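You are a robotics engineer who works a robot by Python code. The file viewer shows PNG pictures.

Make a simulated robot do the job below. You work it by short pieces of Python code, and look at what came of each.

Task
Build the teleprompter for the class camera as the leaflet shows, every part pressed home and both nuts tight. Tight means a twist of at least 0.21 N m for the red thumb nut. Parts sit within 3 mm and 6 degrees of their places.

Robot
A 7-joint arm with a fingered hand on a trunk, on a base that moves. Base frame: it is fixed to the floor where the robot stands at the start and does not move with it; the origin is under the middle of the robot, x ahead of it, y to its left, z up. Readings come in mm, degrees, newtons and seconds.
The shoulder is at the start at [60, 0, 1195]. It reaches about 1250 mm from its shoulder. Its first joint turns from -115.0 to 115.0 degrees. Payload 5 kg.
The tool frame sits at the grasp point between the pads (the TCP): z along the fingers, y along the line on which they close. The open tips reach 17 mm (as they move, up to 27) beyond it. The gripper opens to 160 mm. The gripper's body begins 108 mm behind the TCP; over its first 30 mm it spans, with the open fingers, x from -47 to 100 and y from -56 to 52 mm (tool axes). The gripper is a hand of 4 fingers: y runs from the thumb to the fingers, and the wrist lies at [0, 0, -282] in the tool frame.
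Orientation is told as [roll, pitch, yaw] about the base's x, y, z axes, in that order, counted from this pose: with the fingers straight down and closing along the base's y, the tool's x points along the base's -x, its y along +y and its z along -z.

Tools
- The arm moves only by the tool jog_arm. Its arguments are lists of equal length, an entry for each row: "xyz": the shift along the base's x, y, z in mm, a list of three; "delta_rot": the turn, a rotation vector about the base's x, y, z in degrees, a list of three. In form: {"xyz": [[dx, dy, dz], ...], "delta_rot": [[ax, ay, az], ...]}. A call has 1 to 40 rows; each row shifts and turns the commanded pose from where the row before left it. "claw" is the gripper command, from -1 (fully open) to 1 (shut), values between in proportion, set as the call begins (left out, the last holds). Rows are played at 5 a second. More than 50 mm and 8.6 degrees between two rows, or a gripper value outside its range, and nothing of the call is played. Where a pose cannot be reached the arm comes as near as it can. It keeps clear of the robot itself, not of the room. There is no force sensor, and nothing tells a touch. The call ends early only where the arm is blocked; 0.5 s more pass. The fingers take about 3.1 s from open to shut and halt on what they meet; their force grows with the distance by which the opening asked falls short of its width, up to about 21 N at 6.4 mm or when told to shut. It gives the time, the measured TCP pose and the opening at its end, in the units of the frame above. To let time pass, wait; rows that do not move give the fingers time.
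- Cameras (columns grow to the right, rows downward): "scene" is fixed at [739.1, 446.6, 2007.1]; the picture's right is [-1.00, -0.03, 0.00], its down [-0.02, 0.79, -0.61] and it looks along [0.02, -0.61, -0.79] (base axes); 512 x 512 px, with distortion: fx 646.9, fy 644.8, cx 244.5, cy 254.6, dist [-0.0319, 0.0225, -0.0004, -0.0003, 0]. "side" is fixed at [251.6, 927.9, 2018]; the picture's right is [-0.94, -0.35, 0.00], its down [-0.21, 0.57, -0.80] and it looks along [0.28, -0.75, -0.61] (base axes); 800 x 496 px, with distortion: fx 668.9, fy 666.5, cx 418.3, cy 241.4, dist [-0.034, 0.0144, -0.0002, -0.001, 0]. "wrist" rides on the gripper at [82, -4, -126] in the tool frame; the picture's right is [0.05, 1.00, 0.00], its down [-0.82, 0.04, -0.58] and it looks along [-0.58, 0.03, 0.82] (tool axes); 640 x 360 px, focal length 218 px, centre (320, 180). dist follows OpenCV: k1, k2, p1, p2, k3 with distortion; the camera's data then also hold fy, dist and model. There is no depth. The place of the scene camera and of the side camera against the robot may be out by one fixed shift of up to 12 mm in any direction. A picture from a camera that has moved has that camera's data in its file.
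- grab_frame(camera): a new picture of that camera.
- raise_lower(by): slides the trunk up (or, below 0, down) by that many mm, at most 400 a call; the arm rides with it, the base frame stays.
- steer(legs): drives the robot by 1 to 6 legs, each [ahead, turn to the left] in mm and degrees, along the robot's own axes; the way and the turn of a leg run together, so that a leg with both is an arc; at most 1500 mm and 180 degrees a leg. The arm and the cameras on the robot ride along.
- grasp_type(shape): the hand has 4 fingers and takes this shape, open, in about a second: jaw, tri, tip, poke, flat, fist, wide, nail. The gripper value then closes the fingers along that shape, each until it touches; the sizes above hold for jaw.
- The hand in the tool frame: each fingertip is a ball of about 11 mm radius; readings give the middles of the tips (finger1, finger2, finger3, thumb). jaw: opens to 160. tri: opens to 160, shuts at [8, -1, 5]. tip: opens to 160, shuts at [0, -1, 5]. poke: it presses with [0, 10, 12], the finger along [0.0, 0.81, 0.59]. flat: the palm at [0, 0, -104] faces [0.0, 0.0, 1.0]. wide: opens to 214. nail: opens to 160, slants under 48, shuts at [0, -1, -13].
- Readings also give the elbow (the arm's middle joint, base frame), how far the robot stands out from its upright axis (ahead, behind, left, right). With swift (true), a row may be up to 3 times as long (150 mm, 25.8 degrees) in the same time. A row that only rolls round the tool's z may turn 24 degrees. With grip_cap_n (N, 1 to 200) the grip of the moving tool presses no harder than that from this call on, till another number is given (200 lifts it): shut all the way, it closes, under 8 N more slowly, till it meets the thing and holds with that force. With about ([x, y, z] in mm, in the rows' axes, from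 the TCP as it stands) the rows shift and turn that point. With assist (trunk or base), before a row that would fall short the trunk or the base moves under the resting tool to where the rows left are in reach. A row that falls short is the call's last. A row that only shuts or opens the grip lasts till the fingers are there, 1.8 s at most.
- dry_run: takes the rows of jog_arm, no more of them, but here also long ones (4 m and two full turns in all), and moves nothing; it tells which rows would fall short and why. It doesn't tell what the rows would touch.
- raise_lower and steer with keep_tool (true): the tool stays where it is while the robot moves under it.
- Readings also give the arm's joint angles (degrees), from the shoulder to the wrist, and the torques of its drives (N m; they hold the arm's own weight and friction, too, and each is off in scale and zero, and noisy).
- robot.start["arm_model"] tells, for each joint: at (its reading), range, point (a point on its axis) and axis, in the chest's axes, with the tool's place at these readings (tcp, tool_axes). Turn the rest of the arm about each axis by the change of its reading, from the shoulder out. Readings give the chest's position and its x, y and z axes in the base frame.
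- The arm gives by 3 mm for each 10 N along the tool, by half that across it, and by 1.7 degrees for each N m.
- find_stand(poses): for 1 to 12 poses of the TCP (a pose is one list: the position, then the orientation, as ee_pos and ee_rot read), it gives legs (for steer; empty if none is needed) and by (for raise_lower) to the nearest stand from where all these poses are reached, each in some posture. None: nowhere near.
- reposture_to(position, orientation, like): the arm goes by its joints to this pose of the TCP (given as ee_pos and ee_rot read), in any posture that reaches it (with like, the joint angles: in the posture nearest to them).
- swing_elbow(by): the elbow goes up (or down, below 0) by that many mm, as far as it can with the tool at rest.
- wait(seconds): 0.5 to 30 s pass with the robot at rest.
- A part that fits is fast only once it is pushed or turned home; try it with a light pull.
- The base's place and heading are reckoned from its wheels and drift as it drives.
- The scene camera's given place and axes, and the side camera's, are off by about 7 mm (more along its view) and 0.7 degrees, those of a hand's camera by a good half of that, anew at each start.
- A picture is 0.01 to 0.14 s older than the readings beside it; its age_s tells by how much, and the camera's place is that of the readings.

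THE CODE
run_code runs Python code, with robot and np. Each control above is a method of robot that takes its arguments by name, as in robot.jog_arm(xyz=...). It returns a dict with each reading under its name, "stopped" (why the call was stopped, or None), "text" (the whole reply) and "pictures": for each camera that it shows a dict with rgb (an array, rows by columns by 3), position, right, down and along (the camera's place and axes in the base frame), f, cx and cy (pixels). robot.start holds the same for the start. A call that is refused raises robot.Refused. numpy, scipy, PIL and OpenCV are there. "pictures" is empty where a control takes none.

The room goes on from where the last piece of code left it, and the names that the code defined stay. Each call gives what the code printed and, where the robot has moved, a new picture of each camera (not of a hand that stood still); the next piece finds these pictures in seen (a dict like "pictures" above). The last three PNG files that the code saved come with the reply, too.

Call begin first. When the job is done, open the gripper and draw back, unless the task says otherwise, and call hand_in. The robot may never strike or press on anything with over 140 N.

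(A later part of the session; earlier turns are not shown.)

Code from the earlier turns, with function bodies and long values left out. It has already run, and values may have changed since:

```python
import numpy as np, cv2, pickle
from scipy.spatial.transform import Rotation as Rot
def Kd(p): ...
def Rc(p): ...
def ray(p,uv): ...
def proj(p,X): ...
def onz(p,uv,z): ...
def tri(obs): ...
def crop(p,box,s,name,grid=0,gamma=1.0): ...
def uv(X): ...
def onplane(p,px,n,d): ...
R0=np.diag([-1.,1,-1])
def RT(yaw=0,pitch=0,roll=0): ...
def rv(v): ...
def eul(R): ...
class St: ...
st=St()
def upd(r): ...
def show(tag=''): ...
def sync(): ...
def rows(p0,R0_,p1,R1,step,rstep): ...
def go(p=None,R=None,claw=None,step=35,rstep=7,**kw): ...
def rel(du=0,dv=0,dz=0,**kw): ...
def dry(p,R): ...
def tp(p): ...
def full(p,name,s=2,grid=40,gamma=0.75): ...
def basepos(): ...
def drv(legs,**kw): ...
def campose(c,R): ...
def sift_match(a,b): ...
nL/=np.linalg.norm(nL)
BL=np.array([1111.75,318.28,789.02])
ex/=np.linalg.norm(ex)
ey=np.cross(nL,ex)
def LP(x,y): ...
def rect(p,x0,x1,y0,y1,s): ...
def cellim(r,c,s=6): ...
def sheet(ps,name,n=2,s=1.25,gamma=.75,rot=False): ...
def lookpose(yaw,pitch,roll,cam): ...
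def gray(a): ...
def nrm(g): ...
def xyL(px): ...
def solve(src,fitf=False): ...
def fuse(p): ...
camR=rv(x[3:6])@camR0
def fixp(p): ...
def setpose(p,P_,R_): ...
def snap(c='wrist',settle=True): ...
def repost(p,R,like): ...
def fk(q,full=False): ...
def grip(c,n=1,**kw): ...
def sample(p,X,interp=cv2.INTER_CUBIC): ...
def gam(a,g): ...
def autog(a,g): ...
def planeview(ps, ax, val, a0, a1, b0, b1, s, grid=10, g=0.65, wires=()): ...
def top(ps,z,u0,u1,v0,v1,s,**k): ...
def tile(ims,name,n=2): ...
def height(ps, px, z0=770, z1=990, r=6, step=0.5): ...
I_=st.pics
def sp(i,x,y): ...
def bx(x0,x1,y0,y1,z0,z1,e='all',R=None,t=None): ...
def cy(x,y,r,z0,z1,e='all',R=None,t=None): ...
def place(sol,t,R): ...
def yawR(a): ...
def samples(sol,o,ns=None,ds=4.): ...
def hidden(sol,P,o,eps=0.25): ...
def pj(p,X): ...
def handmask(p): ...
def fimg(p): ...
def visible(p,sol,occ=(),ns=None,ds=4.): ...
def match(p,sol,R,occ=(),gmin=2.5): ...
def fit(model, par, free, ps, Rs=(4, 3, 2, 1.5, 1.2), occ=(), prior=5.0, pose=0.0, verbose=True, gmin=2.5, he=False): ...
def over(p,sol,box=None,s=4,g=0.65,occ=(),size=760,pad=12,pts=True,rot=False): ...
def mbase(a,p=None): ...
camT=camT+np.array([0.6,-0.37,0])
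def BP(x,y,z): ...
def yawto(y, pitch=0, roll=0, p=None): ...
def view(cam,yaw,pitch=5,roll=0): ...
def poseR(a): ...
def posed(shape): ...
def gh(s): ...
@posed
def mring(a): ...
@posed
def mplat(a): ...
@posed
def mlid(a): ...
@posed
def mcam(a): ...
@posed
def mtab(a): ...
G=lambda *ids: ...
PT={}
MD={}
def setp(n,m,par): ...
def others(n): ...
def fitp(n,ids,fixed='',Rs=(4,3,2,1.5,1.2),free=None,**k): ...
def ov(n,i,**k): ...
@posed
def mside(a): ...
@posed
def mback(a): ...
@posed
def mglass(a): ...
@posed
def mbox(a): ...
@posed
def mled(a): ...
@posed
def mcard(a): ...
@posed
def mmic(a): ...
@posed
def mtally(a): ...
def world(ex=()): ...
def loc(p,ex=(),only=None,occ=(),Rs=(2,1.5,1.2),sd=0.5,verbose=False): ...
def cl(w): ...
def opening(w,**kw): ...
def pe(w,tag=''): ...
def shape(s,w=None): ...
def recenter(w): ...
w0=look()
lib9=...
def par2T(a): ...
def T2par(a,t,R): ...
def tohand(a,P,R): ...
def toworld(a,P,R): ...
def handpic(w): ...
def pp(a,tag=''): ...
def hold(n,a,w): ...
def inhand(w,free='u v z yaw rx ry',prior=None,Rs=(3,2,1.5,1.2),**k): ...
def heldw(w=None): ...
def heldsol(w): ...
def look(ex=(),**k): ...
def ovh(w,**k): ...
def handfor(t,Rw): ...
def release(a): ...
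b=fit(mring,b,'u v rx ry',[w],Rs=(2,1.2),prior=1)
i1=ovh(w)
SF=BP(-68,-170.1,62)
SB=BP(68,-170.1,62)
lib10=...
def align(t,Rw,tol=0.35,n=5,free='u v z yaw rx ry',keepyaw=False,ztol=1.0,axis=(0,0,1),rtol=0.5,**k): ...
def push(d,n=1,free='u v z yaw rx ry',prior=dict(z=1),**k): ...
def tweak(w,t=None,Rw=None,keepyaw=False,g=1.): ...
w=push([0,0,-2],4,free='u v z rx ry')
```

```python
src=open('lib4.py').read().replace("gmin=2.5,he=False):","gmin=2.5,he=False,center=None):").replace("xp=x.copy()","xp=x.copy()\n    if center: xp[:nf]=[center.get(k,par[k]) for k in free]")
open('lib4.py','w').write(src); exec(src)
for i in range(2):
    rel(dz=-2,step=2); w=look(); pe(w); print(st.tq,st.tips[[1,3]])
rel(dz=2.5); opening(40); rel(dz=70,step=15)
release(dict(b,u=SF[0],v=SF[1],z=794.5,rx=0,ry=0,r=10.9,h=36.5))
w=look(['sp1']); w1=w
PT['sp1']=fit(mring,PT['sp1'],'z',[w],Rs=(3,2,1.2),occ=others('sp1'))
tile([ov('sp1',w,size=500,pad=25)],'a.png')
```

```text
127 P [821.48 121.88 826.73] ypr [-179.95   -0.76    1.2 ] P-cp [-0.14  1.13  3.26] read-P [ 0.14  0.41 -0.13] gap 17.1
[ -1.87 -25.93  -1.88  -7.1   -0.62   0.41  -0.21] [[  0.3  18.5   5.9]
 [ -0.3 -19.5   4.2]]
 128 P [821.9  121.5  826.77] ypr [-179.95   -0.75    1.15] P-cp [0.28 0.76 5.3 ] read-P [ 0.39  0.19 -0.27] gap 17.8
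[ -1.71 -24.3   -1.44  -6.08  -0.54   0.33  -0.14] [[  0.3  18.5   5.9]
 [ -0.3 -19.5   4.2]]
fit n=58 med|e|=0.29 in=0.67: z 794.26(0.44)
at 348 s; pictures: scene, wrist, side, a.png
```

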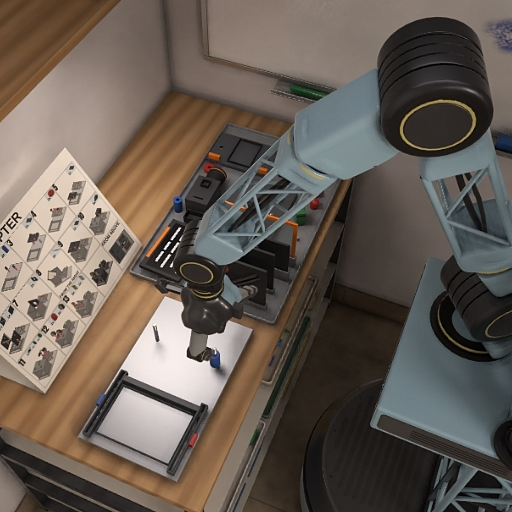

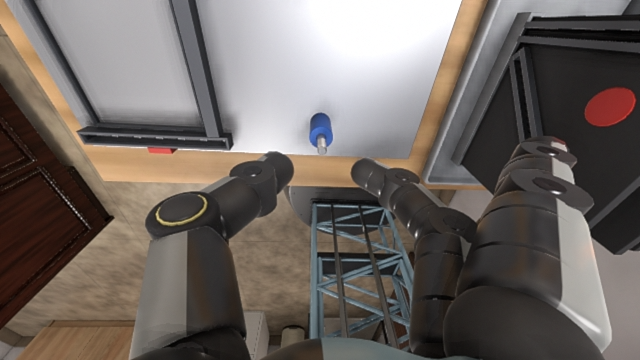

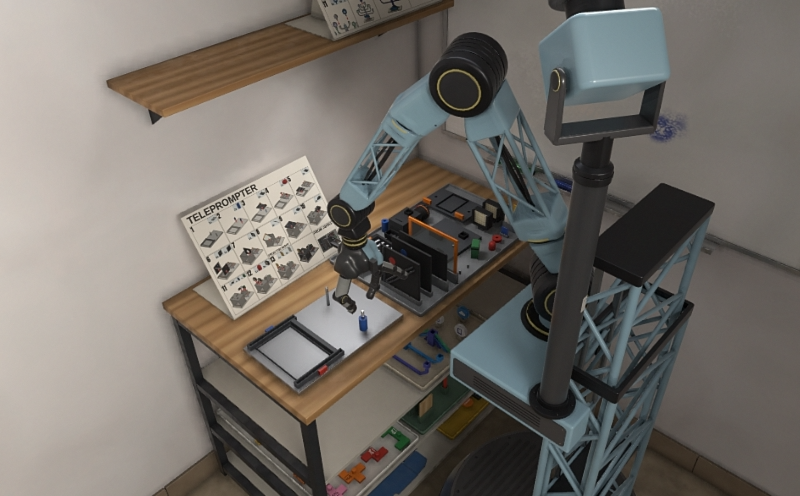

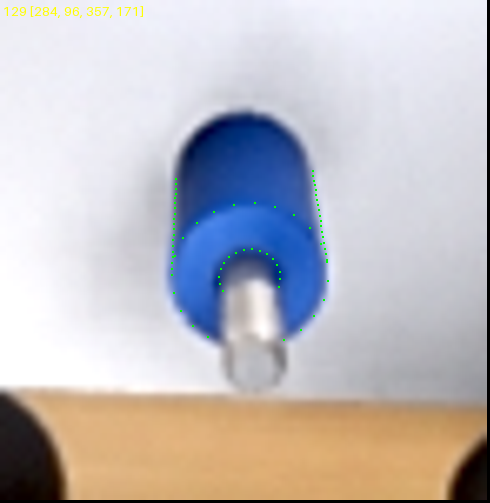

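```python
def lift(z=1010): go([st.cp[0],st.cp[1],max(z,st.cp[2])])
def travel(p,yaw,z=1010,pitch=0,roll=0):
    lift(z); yawto(yaw,pitch,roll,[p[0],p[1],max(z,p[2])]); go(p)
def tcpfor(c,R,tool=(0,-0.7,5)): return np.array(c,float)-R@np.array(tool,float)
def servo(P,R=None,tol=0.6,n=3,ex=()):
    P=np.array(P,float)
    for i in range(n):
        w=look(ex); e=P-w['P']; dR=np.eye(3) if R is None else R@w['R'].T; er=Rot.from_matrix(dR).as_rotvec(degrees=True); print('  servo',w['id'],e,er)
        if (np.linalg.norm(e)<tol and np.linalg.norm(er)<.3) or i==n-1: break
        go(st.cp+e,(dR@st.cR) if np.linalg.norm(er)>.2 else None,step=10)
    return w
a=PT['sp2']; R=RT(-162); p=tcpfor([a['u'],a['v'],813],R)
travel(p+[0,0,70],-162); w=servo(p+[0,0,70],R,n=2); rel(dz=-45,step=15); w=look(); full(w,'a.png')
```

```text
servo 130 [ 1.88  1.45 -1.49] [-0.03 -0.06 -0.27]
  servo 131 [-0.3  -0.45  0.42] [-0.04 -0.09  0.26]
at 357 s; pictures: scene, wrist, side, a.png
```

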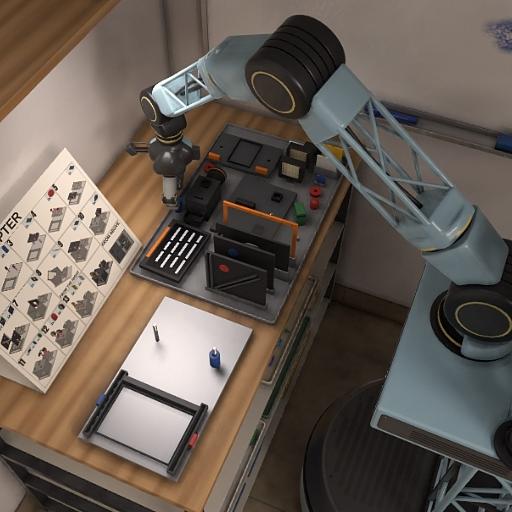

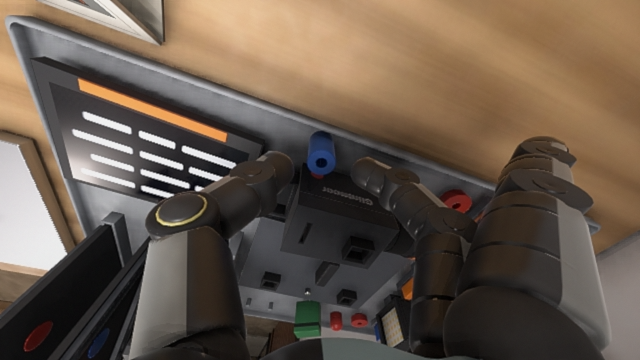

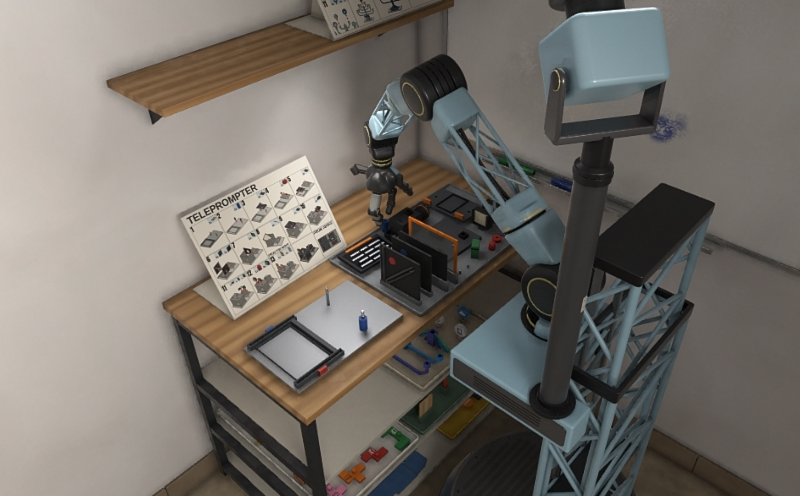

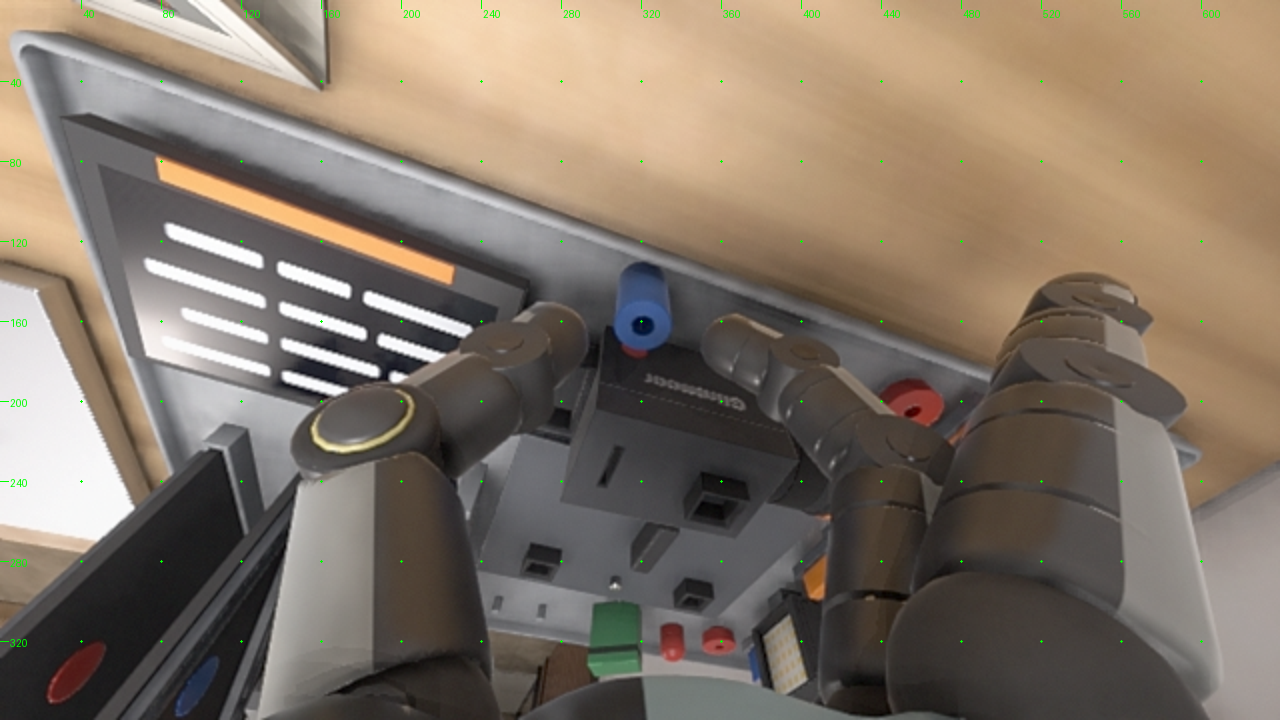

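```python
def inhand(w,free='u v z yaw rx ry',prior=None,Rs=(3,2,1.5,1.2),**k):
    pr=dict(u=2,v=2,z=.3,yaw=2,rx=2,ry=2); pr.update(prior or {})
    st.h=fit(MD[st.held],st.h,free,[handpic(w)],Rs=Rs,prior=pr,center=st.h0,**k); return st.h
def hold(n,a,w): st.held=n; st.h=tohand(a,w['P'],w['R']); st.h0=dict(st.h); PT.pop(n,None); pp(st.h,'in hand')
rel(dz=-25,step=8); w0=look(); pe(w0)
grip(cl(12),grip_cap_n=10); w=look(['sp2']); print(st.gap)
b=fit(mring,dict(PT['sp2'],rx=0,ry=0,r=11.05,h=37.1,ri=4.25),'u v rx ry',[w],Rs=(2,1.2),prior=1); hold('sp2',b,w)
rel(dz=20,step=8); rel(dz=60); travel(SB+[0,0,32+25],-180)
w=look(); inhand(w,'u v z rx ry')
w=align(SB+[0,0,3],np.eye(3)@poseR(dict(heldw(w))),free='u v z rx ry',rtol=0.8,tol=0.6,n=4)
w=push([0,0,-2],4,free='u v z rx ry')
```

```text
133 P [1091.41 -235.05  818.09] ypr [-162.28   -0.01   -0.02] P-cp [-0.31 -0.43  1.58] read-P [-0.26 -0.12  0.41] gap 40.2
17.4
fit n=45 med|e|=0.20 in=0.80: u 1089.41(0.25), v -235.81(0.24), rx 0.99(0.44), ry -0.10(0.47)
in hand u 2.08 v -0.20 z -33.06 yaw 162.33 rx -0.87 ry 0.38
fit n=46 med|e|=0.14 in=0.83: u 1.77(0.26), v -0.87(0.22), z -33.12(0.29), rx -1.80(0.42), ry 0.45(0.44)
  align 135 e [  0.72   0.31 -21.32] rot [0. 0. 0.]
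  align 136 e [ 0.51 -0.86 -0.43] rot [-0.04  0.18  0.01]
  align 137 e [ 0.17  0.01 -0.23] rot [-0.09  0.03  0.01]
138 P-cp [-0.15 -0.67  1.51] part [956.56 120.49 858.04 -17.81   1.8   -0.46] hand [  1.92  -0.75 -33.45 162.33  -1.71   0.63] gap 17.8 tipz [6.4 4.5] tq [-33.53 -11.42]
139 P-cp [-0.1  -0.33  1.67] part [956.55 120.83 856.16 -17.81   1.8   -0.4 ] hand [  1.97  -0.76 -33.5  162.33  -1.73   0.59] gap 17.8 tipz [6.4 4.5] tq [-33.98 -11.09]
140 P-cp [-0.04 -0.16  1.92] part [956.61 121.03 854.39 -17.81   1.87  -0.36] hand [  1.98  -0.77 -33.53 162.33  -1.77   0.52] gap 17.8 tipz [6.4 4.5] tq [-33.72 -11.54]
141 P-cp [-0.13  0.05  1.66] part [956.58 121.23 852.17 -17.81   1.84  -0.45] hand [  1.95  -0.77 -33.47 162.33  -1.76   0.56] gap 17.8 tipz [6.4 4.5] tq [-33.7  -11.36]
at 374 s; pictures: scene, wrist, side
```

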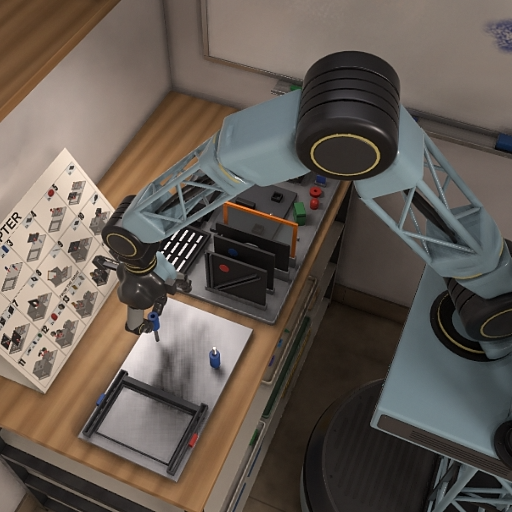

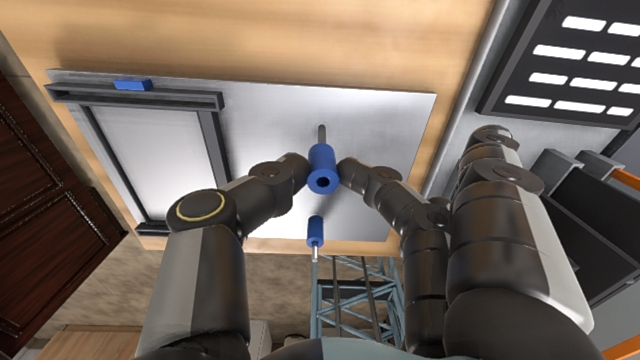

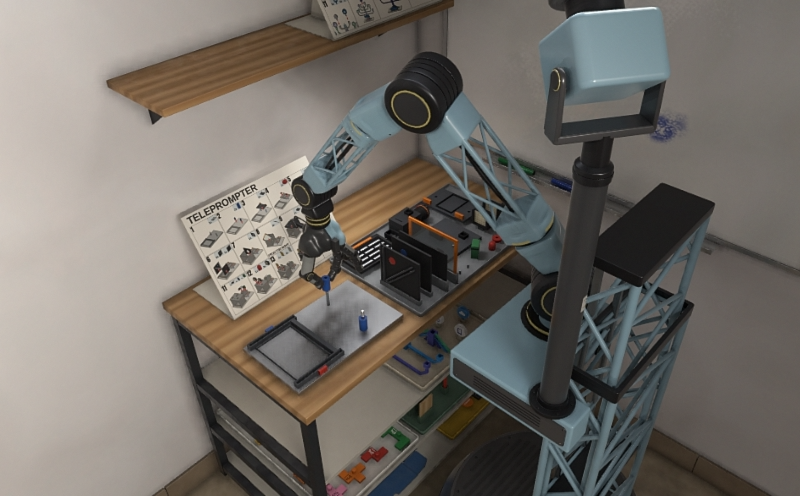

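```python
tweak(w,[SB[0]-.3,SB[1],None],keepyaw=True,g=0.6)
w=push([0,0,-13.5],4,free='u v z rx ry')
w=push([0,0,-2.5],3,free='u v z rx ry')
```

```text
142 P-cp [-0.13  0.29  1.01] part [957.13 121.01 838.07 -17.81   0.59  -0.4 ] hand [  1.92  -0.7  -33.42 162.33  -1.64   0.59] gap 17.8 tipz [6.4 4.5] tq [-34.03 -11.43]
143 P-cp [0.12 0.62 1.2 ] part [957.08 121.19 824.8  -17.71   0.17   0.49] hand [  2.23  -0.56 -33.39 162.33  -1.25  -0.32] gap 17.3 tipz [6.4 4.5] tq [-34.04 -10.92]
144 P-cp [ 0.6  -0.71  1.26] part [957.69 119.79 811.31 -17.73  -0.95   0.58] hand [  2.07  -0.43 -33.44 162.33  -0.01  -0.36] gap 16.3 tipz [5.8 4. ] tq [-34.91 -11.04]
145 P-cp [ 0.06 -0.06  0.82] part [957.75 120.15 797.51 -17.83  -1.2   -0.12] hand [  1.45  -0.16 -33.3  162.33   0.18   0.38] gap 15.9 tipz [5.8 4. ] tq [-35.54 -11.09]
146 P-cp [0.02 0.02 1.05] part [957.57 120.31 795.16 -17.82  -1.     0.07] hand [  1.62  -0.24 -33.38 162.33  -0.01   0.14] gap 17.2 tipz [6.7 4. ] tq [-35.12 -10.34]
147 P-cp [ 0.6  -0.03  2.32] part [957.62 120.73 794.   -17.72   0.18  -0.09] hand [  2.18  -0.69 -33.3  162.33  -1.15   0.23] gap 17.8 tipz [5.9 4.5] tq [-33.58  -9.56]
148 P-cp [0.2  0.16 4.1 ] part [956.85 120.69 793.44 -17.85   0.02  -0.24] hand [  2.54  -0.47 -33.15 162.33  -1.02   0.41] gap 17.7 tipz [5.  4.5] tq [-32.28  -8.83]
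at 385 s; pictures: scene, wrist, side
```

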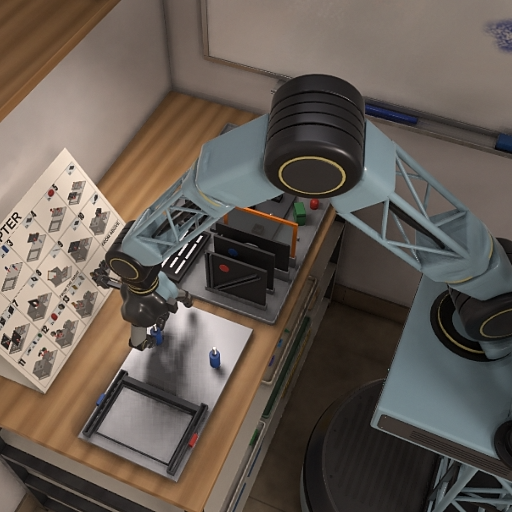

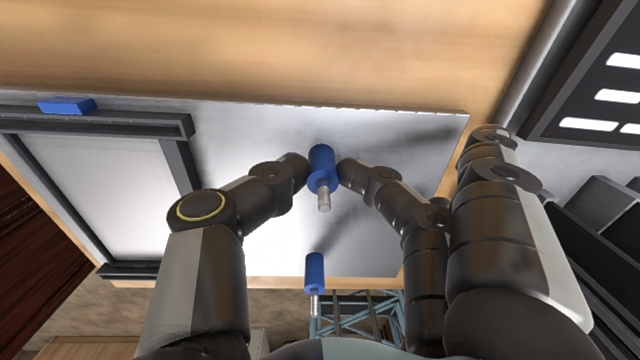

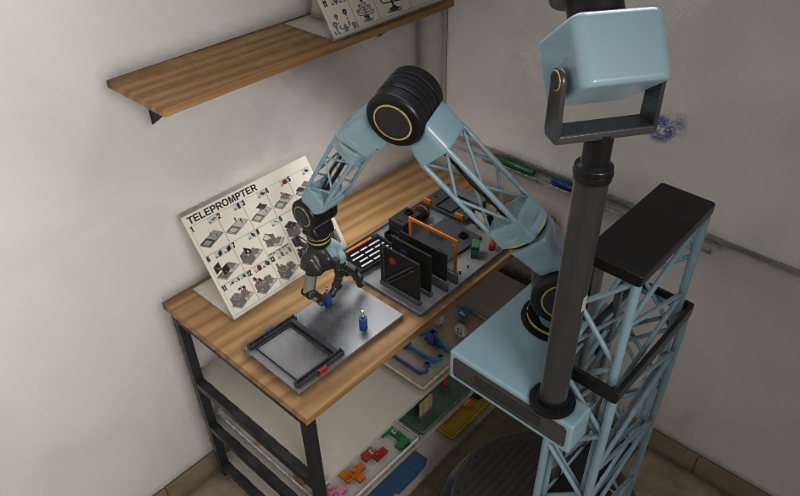

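```python
rel(dz=-1,step=2); rel(dz=3); opening(40); rel(dz=70,step=15)
release(dict(b,u=SB[0],v=SB[1],z=794.5,rx=0,ry=0,r=10.9,h=36.5))
w=look(['sp2']); PT['sp2']=fit(mring,PT['sp2'],'z',[w],Rs=(3,2,1.2),occ=others('sp2'))
def toolx(px,x):
    d=camR.T@np.array([(px[0]-320)/217.7,(px[1]-180)/217.7,1]); return camT+d*(x-camT[0])/d[0]
for nm,px,x in[('open thumb PIP',(162,214),15),('open thumb DIP',(168,168),13),('80 thumb PIP',(154,216),15),('80 thumb DIP',(224,168),13),('37 thumb PIP',(183,211),15),('37 thumb DIP',(254,171),13),('31 thumb PIP',(186,210),15),('37 f2 DIP',(400,175),11),('37 f2 PIP',(450,221),12),('open f1 DIP',(495,137),41),('open f1 PIP',(525,178),42),('spare PIP',(535,184),42),('spare DIP',(545,147),41)]: print(nm,toolx(px,x))
lift(); shape('jaw',128); w=look(); full(w,'a.png'); print(st.tips)
```

```text
fit n=58 med|e|=0.22 in=0.79: z 795.82(0.40)
open thumb PIP [ 15.   -69.77 -56.82]
open thumb DIP [ 13.   -89.52 -18.3 ]
80 thumb PIP [ 15.   -72.29 -58.16]
80 thumb DIP [ 13.   -58.74 -15.65]
37 thumb PIP [ 15.   -62.14 -54.53]
37 thumb DIP [ 13.   -40.81 -17.41]
31 thumb PIP [ 15.   -61.19 -53.85]
37 f2 DIP [ 11.    47.84 -11.5 ]
37 f2 PIP [ 12.    59.45 -51.23]
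open f1 DIP [ 41.    89.33 -16.68]
open f1 PIP [ 42.    72.44 -57.83]
spare PIP [ 42.    73.17 -61.56]
spare DIP [ 41.   108.27 -26.42]
[[ 29.5  75.2   7.5]
 [  0.   73.5   5.8]
 [-29.5  75.7   6.1]
 [ -0.3 -76.1   4.2]]
at 393 s; pictures: scene, wrist, side, a.png
```

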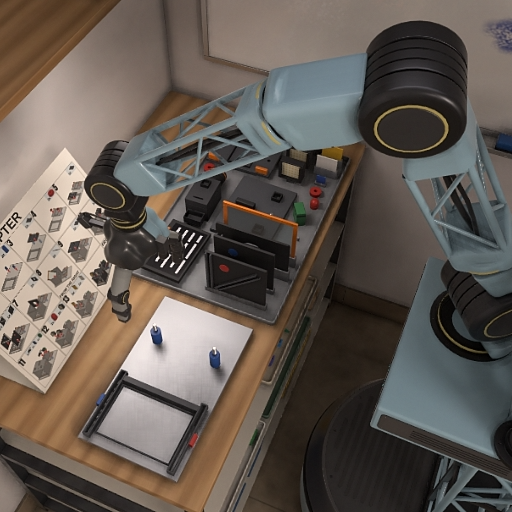

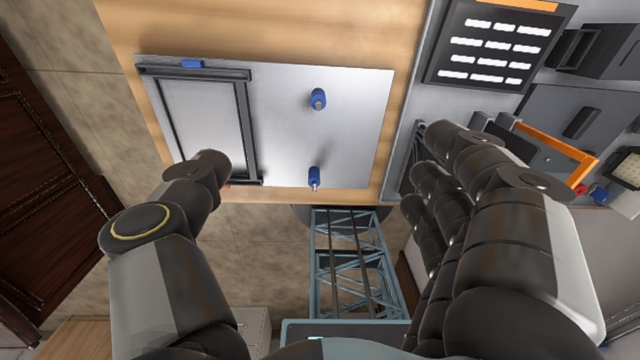

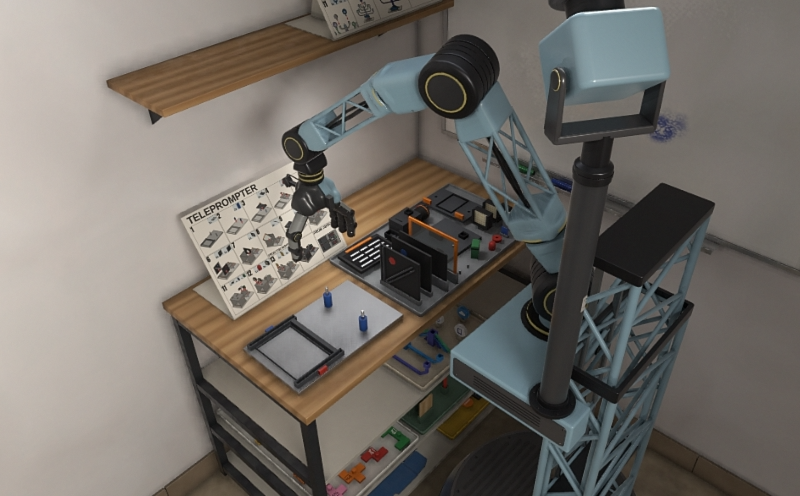

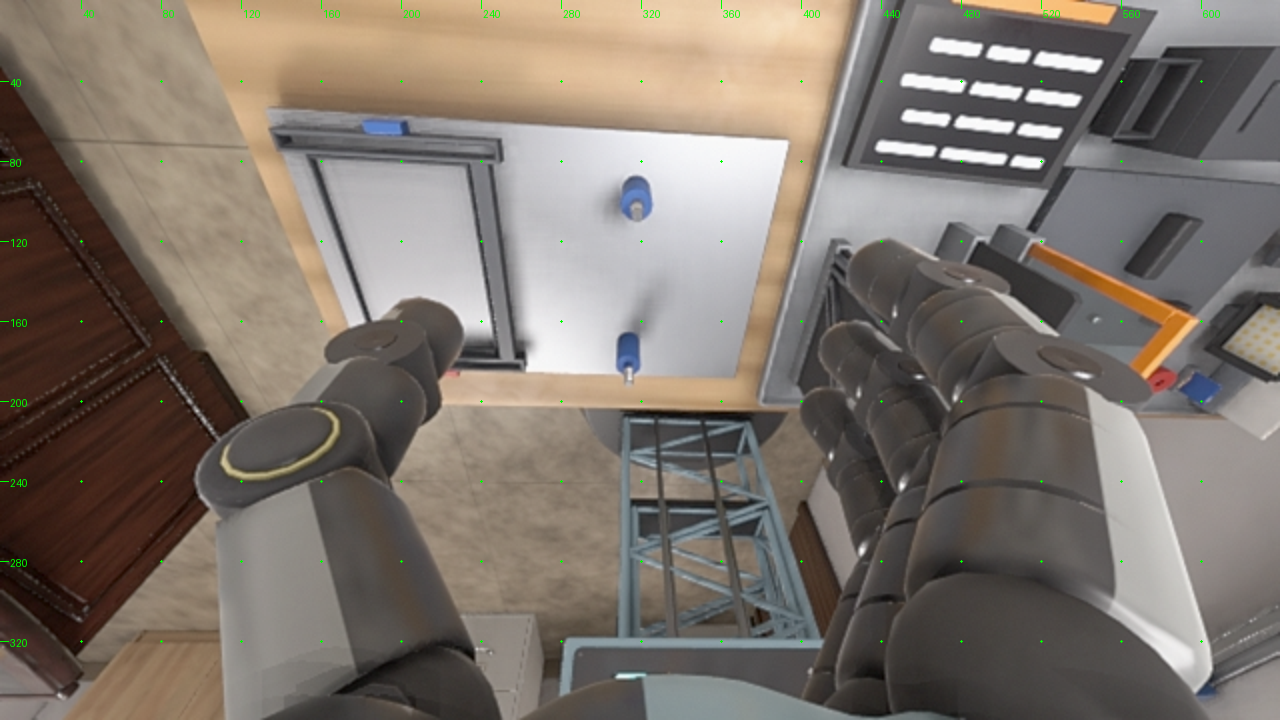

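```python
lib11=r'''
def handballs(sh,g,sq=False):
    out=[]
    def chain(name,pts,rs):
        for k in range(len(pts)-1):
            for s in np.linspace(0,1,6)[:-1]: out.append((name+('-tip' if k==0 and s==0 else '-%d'%k),np.array(pts[k])*(1-s)+np.array(pts[k+1])*s,rs[k]*(1-s)+rs[k+1]*s))
    gs=[0,37,80,128,160,214]; f=lambda v:np.interp(g,gs,v)
    chain('thumb',[(0,-g/2-13,f([4,4,4,4,4,-16])),(0,-g/2-f([24,22,19,14,10,0]),f([-16,-17,-17,-18,-18,-36])),(0,-f([52,62,72,77,70,80]),f([-52,-54.5,-58,-60,-57,-66])),(0,-40,-115)],[12.3,14,17,18])
    for nm,x in(('f1',30),('f2',0),('f3',-30)):
        if (sh in('tip','nail') and nm!='f2') or (sh=='tri' and nm=='f3'):
            pts=[(x,109,-3),(x,95,-20),(x,68,-58),(x,38,-112)] if sq else [(x,124,-14),(x,108,-27),(x,73,-62),(x,38,-112)]
        else: pts=[(x,g/2+11,f([6,6,6,6,6,-11])),(x,g/2+f([30,29,24,16,10,0]),f([-10,-11.5,-13,-16,-17,-27])),(x,f([47,59,69,76,72,73]),f([-49,-51,-55,-58,-58,-62])),(x,38,-112)]
        chain(nm,pts,[11,12,13,14])
    for x in(-30,0,30):
        for y in(-30,0,30):
            for z in(-126,-150): out.append(('palm',np.array([x,y,z]),24))
    out+=[('camera',np.array([88.,-5,-132]),22),('camera',np.array([60.,-5,-150]),15),('wrist',np.array([0,0,-210.]),45),('wrist',np.array([0,0,-282.]),70)]
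    return out
def sdist(s,X):
    p=(X-s['t'])@s['R']
    if s['k']=='b': d=np.maximum(s['lo']-p,p-s['hi'])
    else: d=np.c_[np.linalg.norm(p[:,:2]-s['c'],axis=1)-s['r'],np.maximum(s['z0']-p[:,2],p[:,2]-s['z1'])]
    return np.linalg.norm(np.maximum(d,0),axis=1)+np.minimum(d.max(1),0)
ENV={'table':[bx(715,1330,-640,410,700,784)],'tray':[bx(752,1107,-570,-15,700,786)],'rim':[bx(750,755,-570,-15,780,797),bx(1102,1109,-570,-15,780,797),bx(750,1107,-572,-565,780,797),bx(750,1107,-20,-14,780,797)],
 'wall':[bx(0,1400,-700,-635,0,2000)],'pentray':[bx(0,1010,-660,-585,900,945)],'shelf':[bx(1085,1400,-600,380,1385,1440)],
 'leaflet':[bx(0,420,0,300,-3,0,R=np.array([ex,ey,nL]).T,t=BL)]}
def clear(P,R,sh,g,sq=False,ex=(),n=5,lim=25):
    hb=handballs(sh,g,sq); X=np.array([b[1] for b in hb])@R.T+np.array(P,float); r=np.array([b[2] for b in hb]); res=[]
    for k,sol in list(ENV.items())+[(k,MD[k](PT[k])) for k in PT if k not in ex]:
        d=np.min([sdist(s,X) for s in sol if not s.get('ghost')],0)-r; j=d.argmin(); res.append((d[j],k,hb[j][0]))
    print('clear:',', '.join('%s/%s %.1f'%(k,b,d) for d,k,b in sorted(res)[:n] if d<lim))
'''
open('lib11.py','w').write(lib11); exec(lib11)
a=PT['plat']; R=RT(a['yaw']-360,0,1.0); p=tcpfor([a['u'],a['v'],a['z']-3.2],R,(0,-0.7,5.1)); print(p)
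clear(p,R,'jaw',126); clear(p,R,'jaw',110)
opening(126); travel(p+[0,0,80],a['yaw']-360,roll=1.0); w=servo(p+[0,0,80],R,n=2); rel(dz=-55,step=15); w=look(); pe(w); full(w,'a.png')
```

```text
[1011.59 -469.49  804.47]
clear: tray/thumb-tip 0.8, table/thumb-tip 2.8, plat/thumb-tip 7.9, rim/f3-0 10.0, lid/thumb-tip 14.3
clear: plat/thumb-tip -0.1, tray/thumb-tip 1.0, table/thumb-tip 3.0, lid/thumb-tip 14.7, rim/f3-0 16.7
  servo 151 [ 0.73 -0.01 -1.55] [-0.16 -0.22 -0.21]
  servo 152 [ 0.12 -0.06  0.03] [ 0.31 -0.01  0.27]
 153 P [1010.87 -468.98  828.5 ] ypr [-179.35    0.02    1.33] P-cp [-1.44  0.52  0.58] read-P [0.38 0.17 0.  ] gap 126.8
at 403 s; pictures: scene, wrist, side, a.png
```

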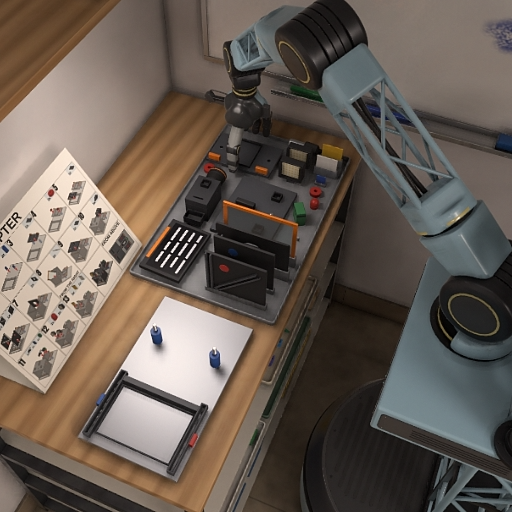

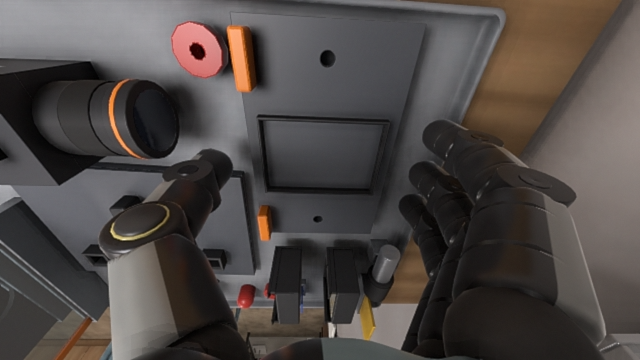

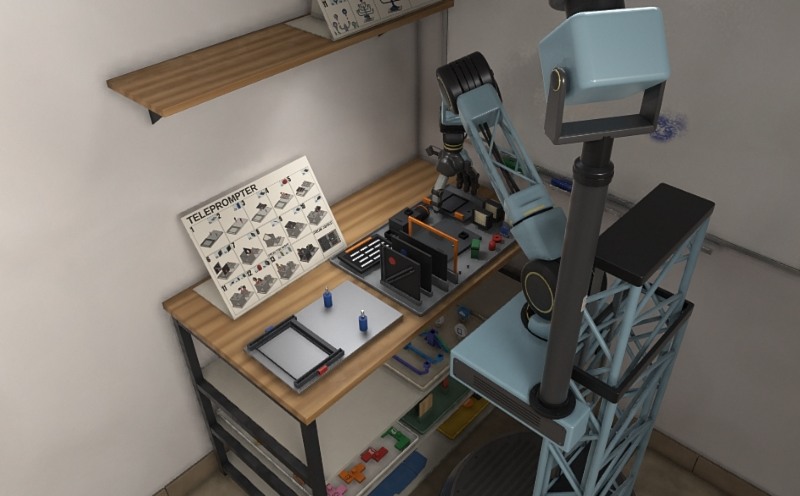

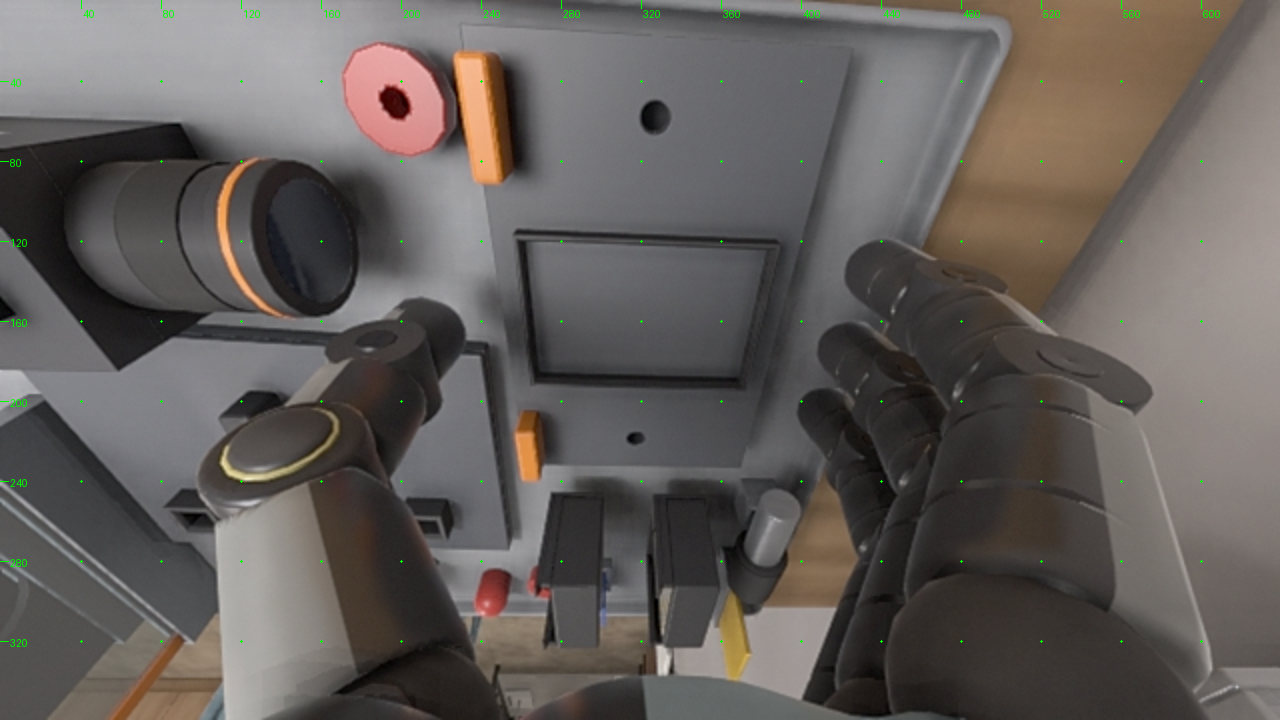

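```python
go(st.cp+(p+[0,0,4]-w['P']),step=8); w=servo(p+[0,0,0.4],None,tol=0.7,n=3); pe(w)
grip(cl(100),grip_cap_n=200); w=look(['plat']); print(st.gap,st.tips); pe(w)
b=fit(mplat,dict(PT['plat'],rx=0,ry=0),'u v z yaw rx ry',[w],Rs=(3,2,1.2),prior=dict(u=1,v=2,z=.3,yaw=1,rx=.5,ry=.5)); hold('plat',b,w)
rel(dz=8,step=4); w=look(); inhand(w); pe(w); tile([ovh(w,size=900)],'a.png')
```

```text
servo 154 [-0.47 -0.53 -3.79] [0. 0. 0.]
  servo 155 [-0.86  0.42 -0.21] [0. 0. 0.]
  servo 156 [ 1.05 -0.2   0.19] [0. 0. 0.]
 156 P [1010.53 -469.3   804.68] ypr [-179.35    0.02    1.32] P-cp [-1.16  0.83  0.79] read-P [0.91 0.02 0.92] gap 126.8
102.4 [[ 29.7  60.3   7.7]
 [ -0.4  61.4   5.5]
 [-30.4  60.7   6.5]
 [ -0.5 -67.4   4.2]]
 157 P [1010.67 -469.29  805.02] ypr [-179.33    0.06    1.13] P-cp [-1.02  0.83  1.14] read-P [ 0.68 -0.02  0.78] gap 102.4
fit n=193 med|e|=0.37 in=0.54: u 1011.65(0.07), v -468.75(0.12), z 802.31(0.17), yaw 180.91(0.08), rx 0.04(0.27), ry 0.36(0.16)
in hand u -0.98 v -0.59 z -2.70 yaw 0.24 rx -1.17 ry -0.42
fit n=192 med|e|=0.36 in=0.54: u -0.63(0.07), v -1.08(0.11), z -2.84(0.19), yaw -0.16(0.09), rx -0.17(0.29), ry -0.35(0.16)
 158 P [1011.15 -469.3   812.76] ypr [-179.3     0.03    1.36] P-cp [-0.55  0.82  0.87] read-P [-0.02  0.54 -0.06] gap 102.3
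at 410 s; pictures: scene, wrist, side, a.png
```

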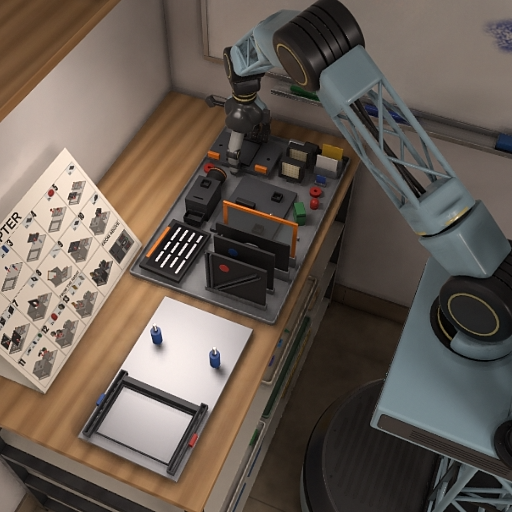

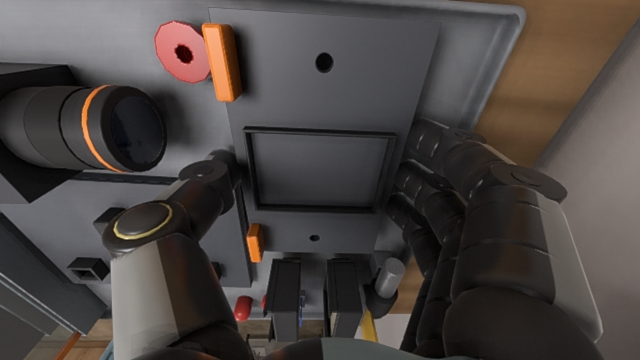

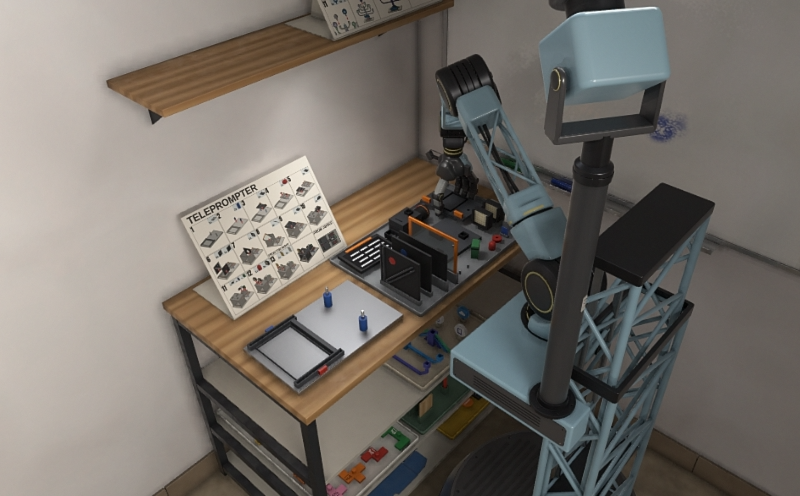

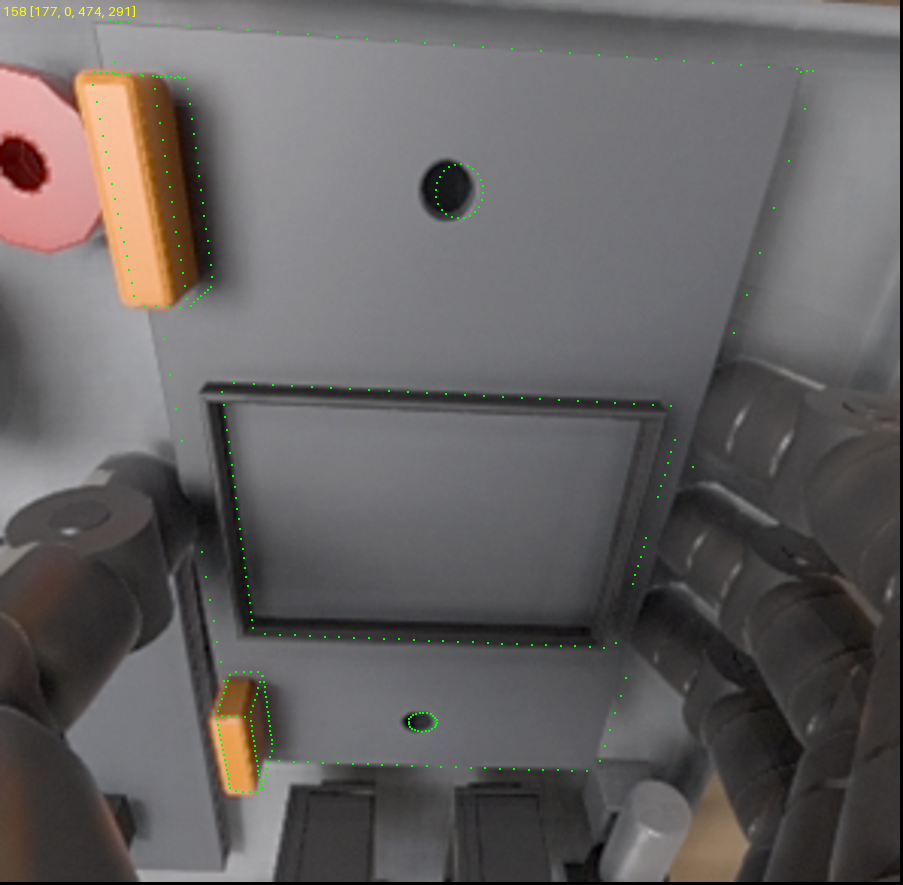

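```python
lib12=r'''
def grads(p):
    if 'gx' not in p:
        im=fimg(p); p['gx']=cv2.Sobel(im,cv2.CV_32F,1,0,ksize=3)/8; p['gy']=cv2.Sobel(im,cv2.CV_32F,0,1,ksize=3)/8
    return p['gx'],p['gy']
def coarse(model,par,ps,rng,occ=(),step=0.6):
    # rng: dict name->half range; pose parameters only
    import itertools
    t0,Ra=par2T(par); data=[]
    for p in ps:
        P,T,N,x,ok=visible(p,model(par),occ); t=pj(p,P+T*.5)-x; L=np.linalg.norm(t,axis=1); ok&=L>.08; t/=L[:,None]+1e-9
        if ok.any(): data.append((p,(P[ok]-t0)@Ra,np.c_[-t[ok,1],t[ok,0]]))
    ks=list(rng); best=(-1,par)
    gr=[np.linspace(-rng[k][0],rng[k][0],rng[k][1]) if isinstance(rng[k],tuple) else np.linspace(-rng[k],rng[k],2*int(np.ceil(rng[k]/step))+1) for k in ks]
    for c in itertools.product(*gr):
        a=dict(par); 
        for k,d in zip(ks,c): a[k]=a.get(k,0)+float(d)
        t,R=par2T(a); s=0
        for p,L,n in data:
            x=pj(p,L@R.T+t).astype(np.float32); gx,gy=grads(p)
            g=cv2.remap(gx,x[None,:,0],x[None,:,1],cv2.INTER_LINEAR)[0]*n[:,:1]+cv2.remap(gy,x[None,:,0],x[None,:,1],cv2.INTER_LINEAR)[0]*n[:,1:]
            s+=np.sqrt(np.minimum(np.linalg.norm(g,axis=1),40)).sum()
        if s>best[0]: best=(s,a)
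    return best[1]
def refind(w,rng=dict(u=2,v=4,yaw=(1,5)),recenter=True,**k):
    st.h=coarse(MD[st.held],st.h,[handpic(w)],rng); pp(st.h,'coarse')
    if recenter: st.h0=dict(st.h,z=st.h['z'] if 'z' in rng else st.h0['z'])
    return inhand(w,Rs=(2,1.5,1.2),**k)
'''
open('lib12.py','w').write(lib12); exec(lib12)
refind(w,prior=dict(z=.6)); rel(dz=50,step=15); w=look(); inhand(w,prior=dict(z=.6)); tile([ovh(w,size=900)],'a.png')
```

```text
coarse u -0.63 v -3.36 z -2.84 yaw 0.34 rx -0.17 ry -0.35
fit n=210 med|e|=0.21 in=0.71: u -0.69(0.06), v -3.62(0.07), z -3.70(0.12), yaw 0.33(0.05), rx -0.54(0.19), ry -0.80(0.09)
fit n=211 med|e|=0.21 in=0.69: u -0.70(0.05), v -3.61(0.07), z -3.67(0.12), yaw 0.33(0.05), rx -0.58(0.19), ry -0.85(0.09)
at 412 s; pictures: scene, wrist, side, a.png
```

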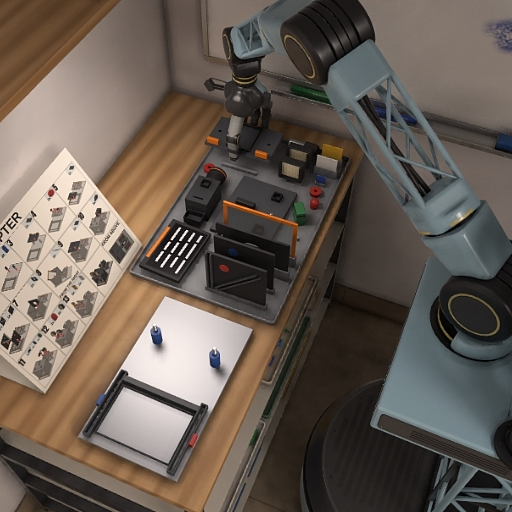

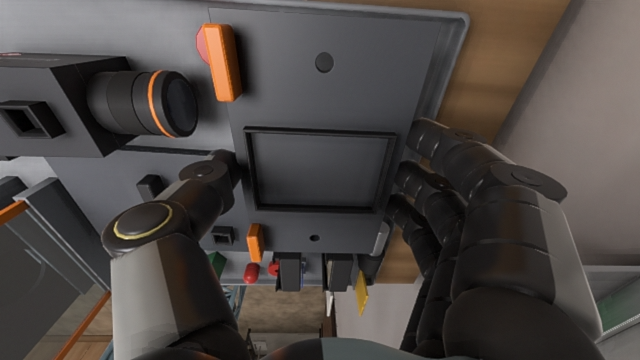

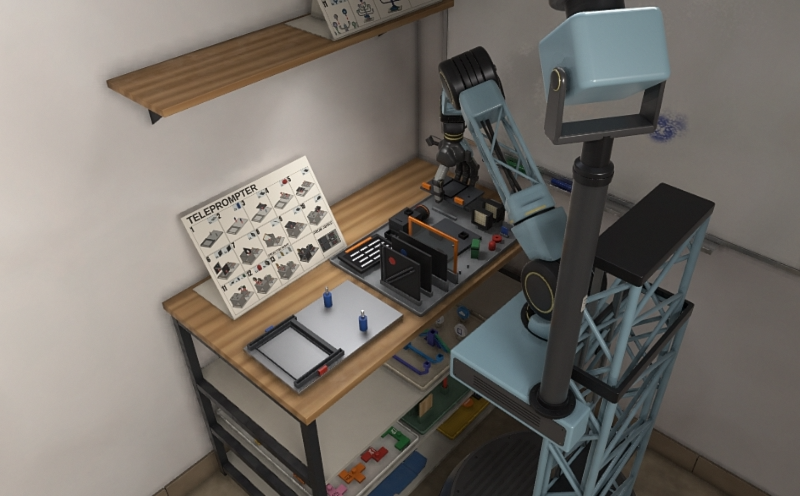

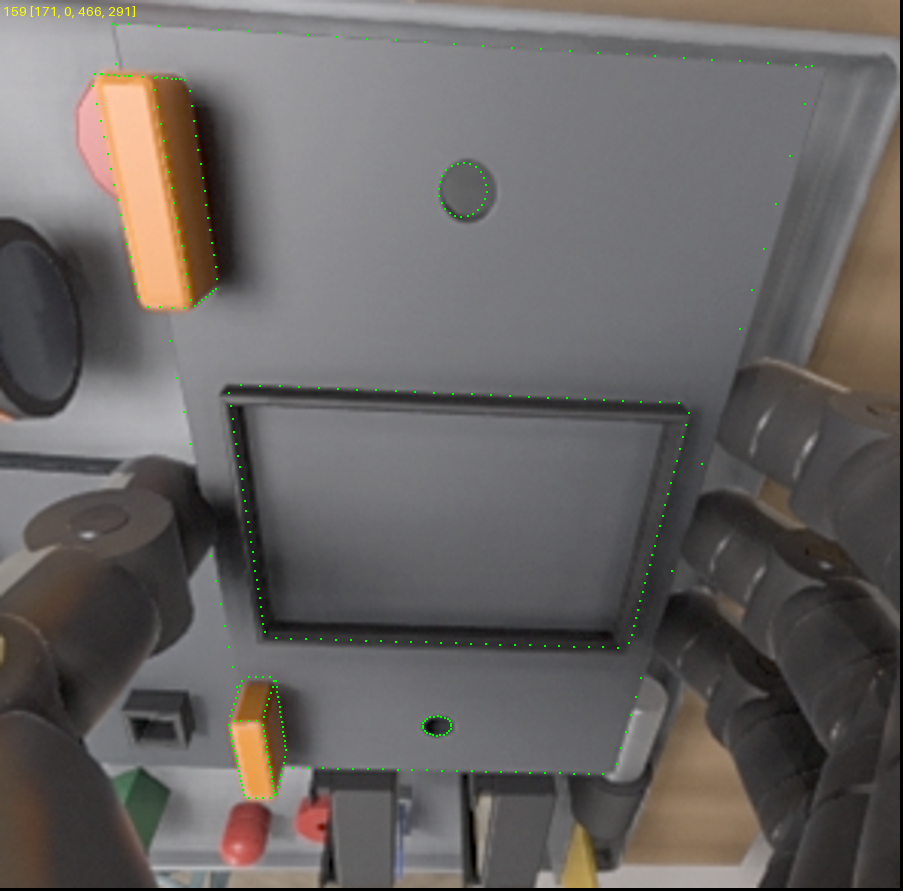

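```python
a2=dict(a,p0=-46,p1=46,pw=33,ph=5,hr=4.6,rx=0,ry=0,t=6)
pics=G(76,77,78,81,82,83,84,85,151,152,153,155,156)
a2=fit(mplat,a2,[k for k in a2 if k not in('rx','ry')],pics,Rs=(3,2,1.5,1.2),pose=0.3)
st.h=dict(a2,**{k:st.h[k] for k in('u','v','z','yaw','rx','ry')})
refind(w,dict(u=1,v=1.5,z=1.5,rx=(2,7)),prior=dict(z=1))
tile([over(fit.cams[0] if 0 else I_[156],mplat(a2),size=780,g='auto'),ovh(w,size=780,g='auto')],'a.png')
```

```text
fit n=3500 med|e|=0.19 in=0.76: u 1011.47(0.09), v -468.85(0.12), z 802.50(0.18), yaw 180.92(0.02), w 87.90(0.07), y0 -54.88(0.09), y1 54.85(0.09), t 7.27(0.25), hx 68.04(0.08), hr 4.19(0.05), tx 66.05(0.07), tw 15.69(0.05), ty -48.50(0.08), tt 4.18(0.03), th 15.64(0.11), pw 33.29(0.05), p0 -46.42(0.09), p1 47.42(0.14), ph 3.56(0.10)
coarse u -0.70 v -3.61 z -3.17 yaw 0.33 rx 0.08 ry -0.85
fit n=244 med|e|=0.22 in=0.68: u -0.72(0.05), v -3.23(0.07), z -3.06(0.13), yaw 0.21(0.05), rx -0.77(0.18), ry -0.54(0.09)
at 412 s; pictures: a.png
```

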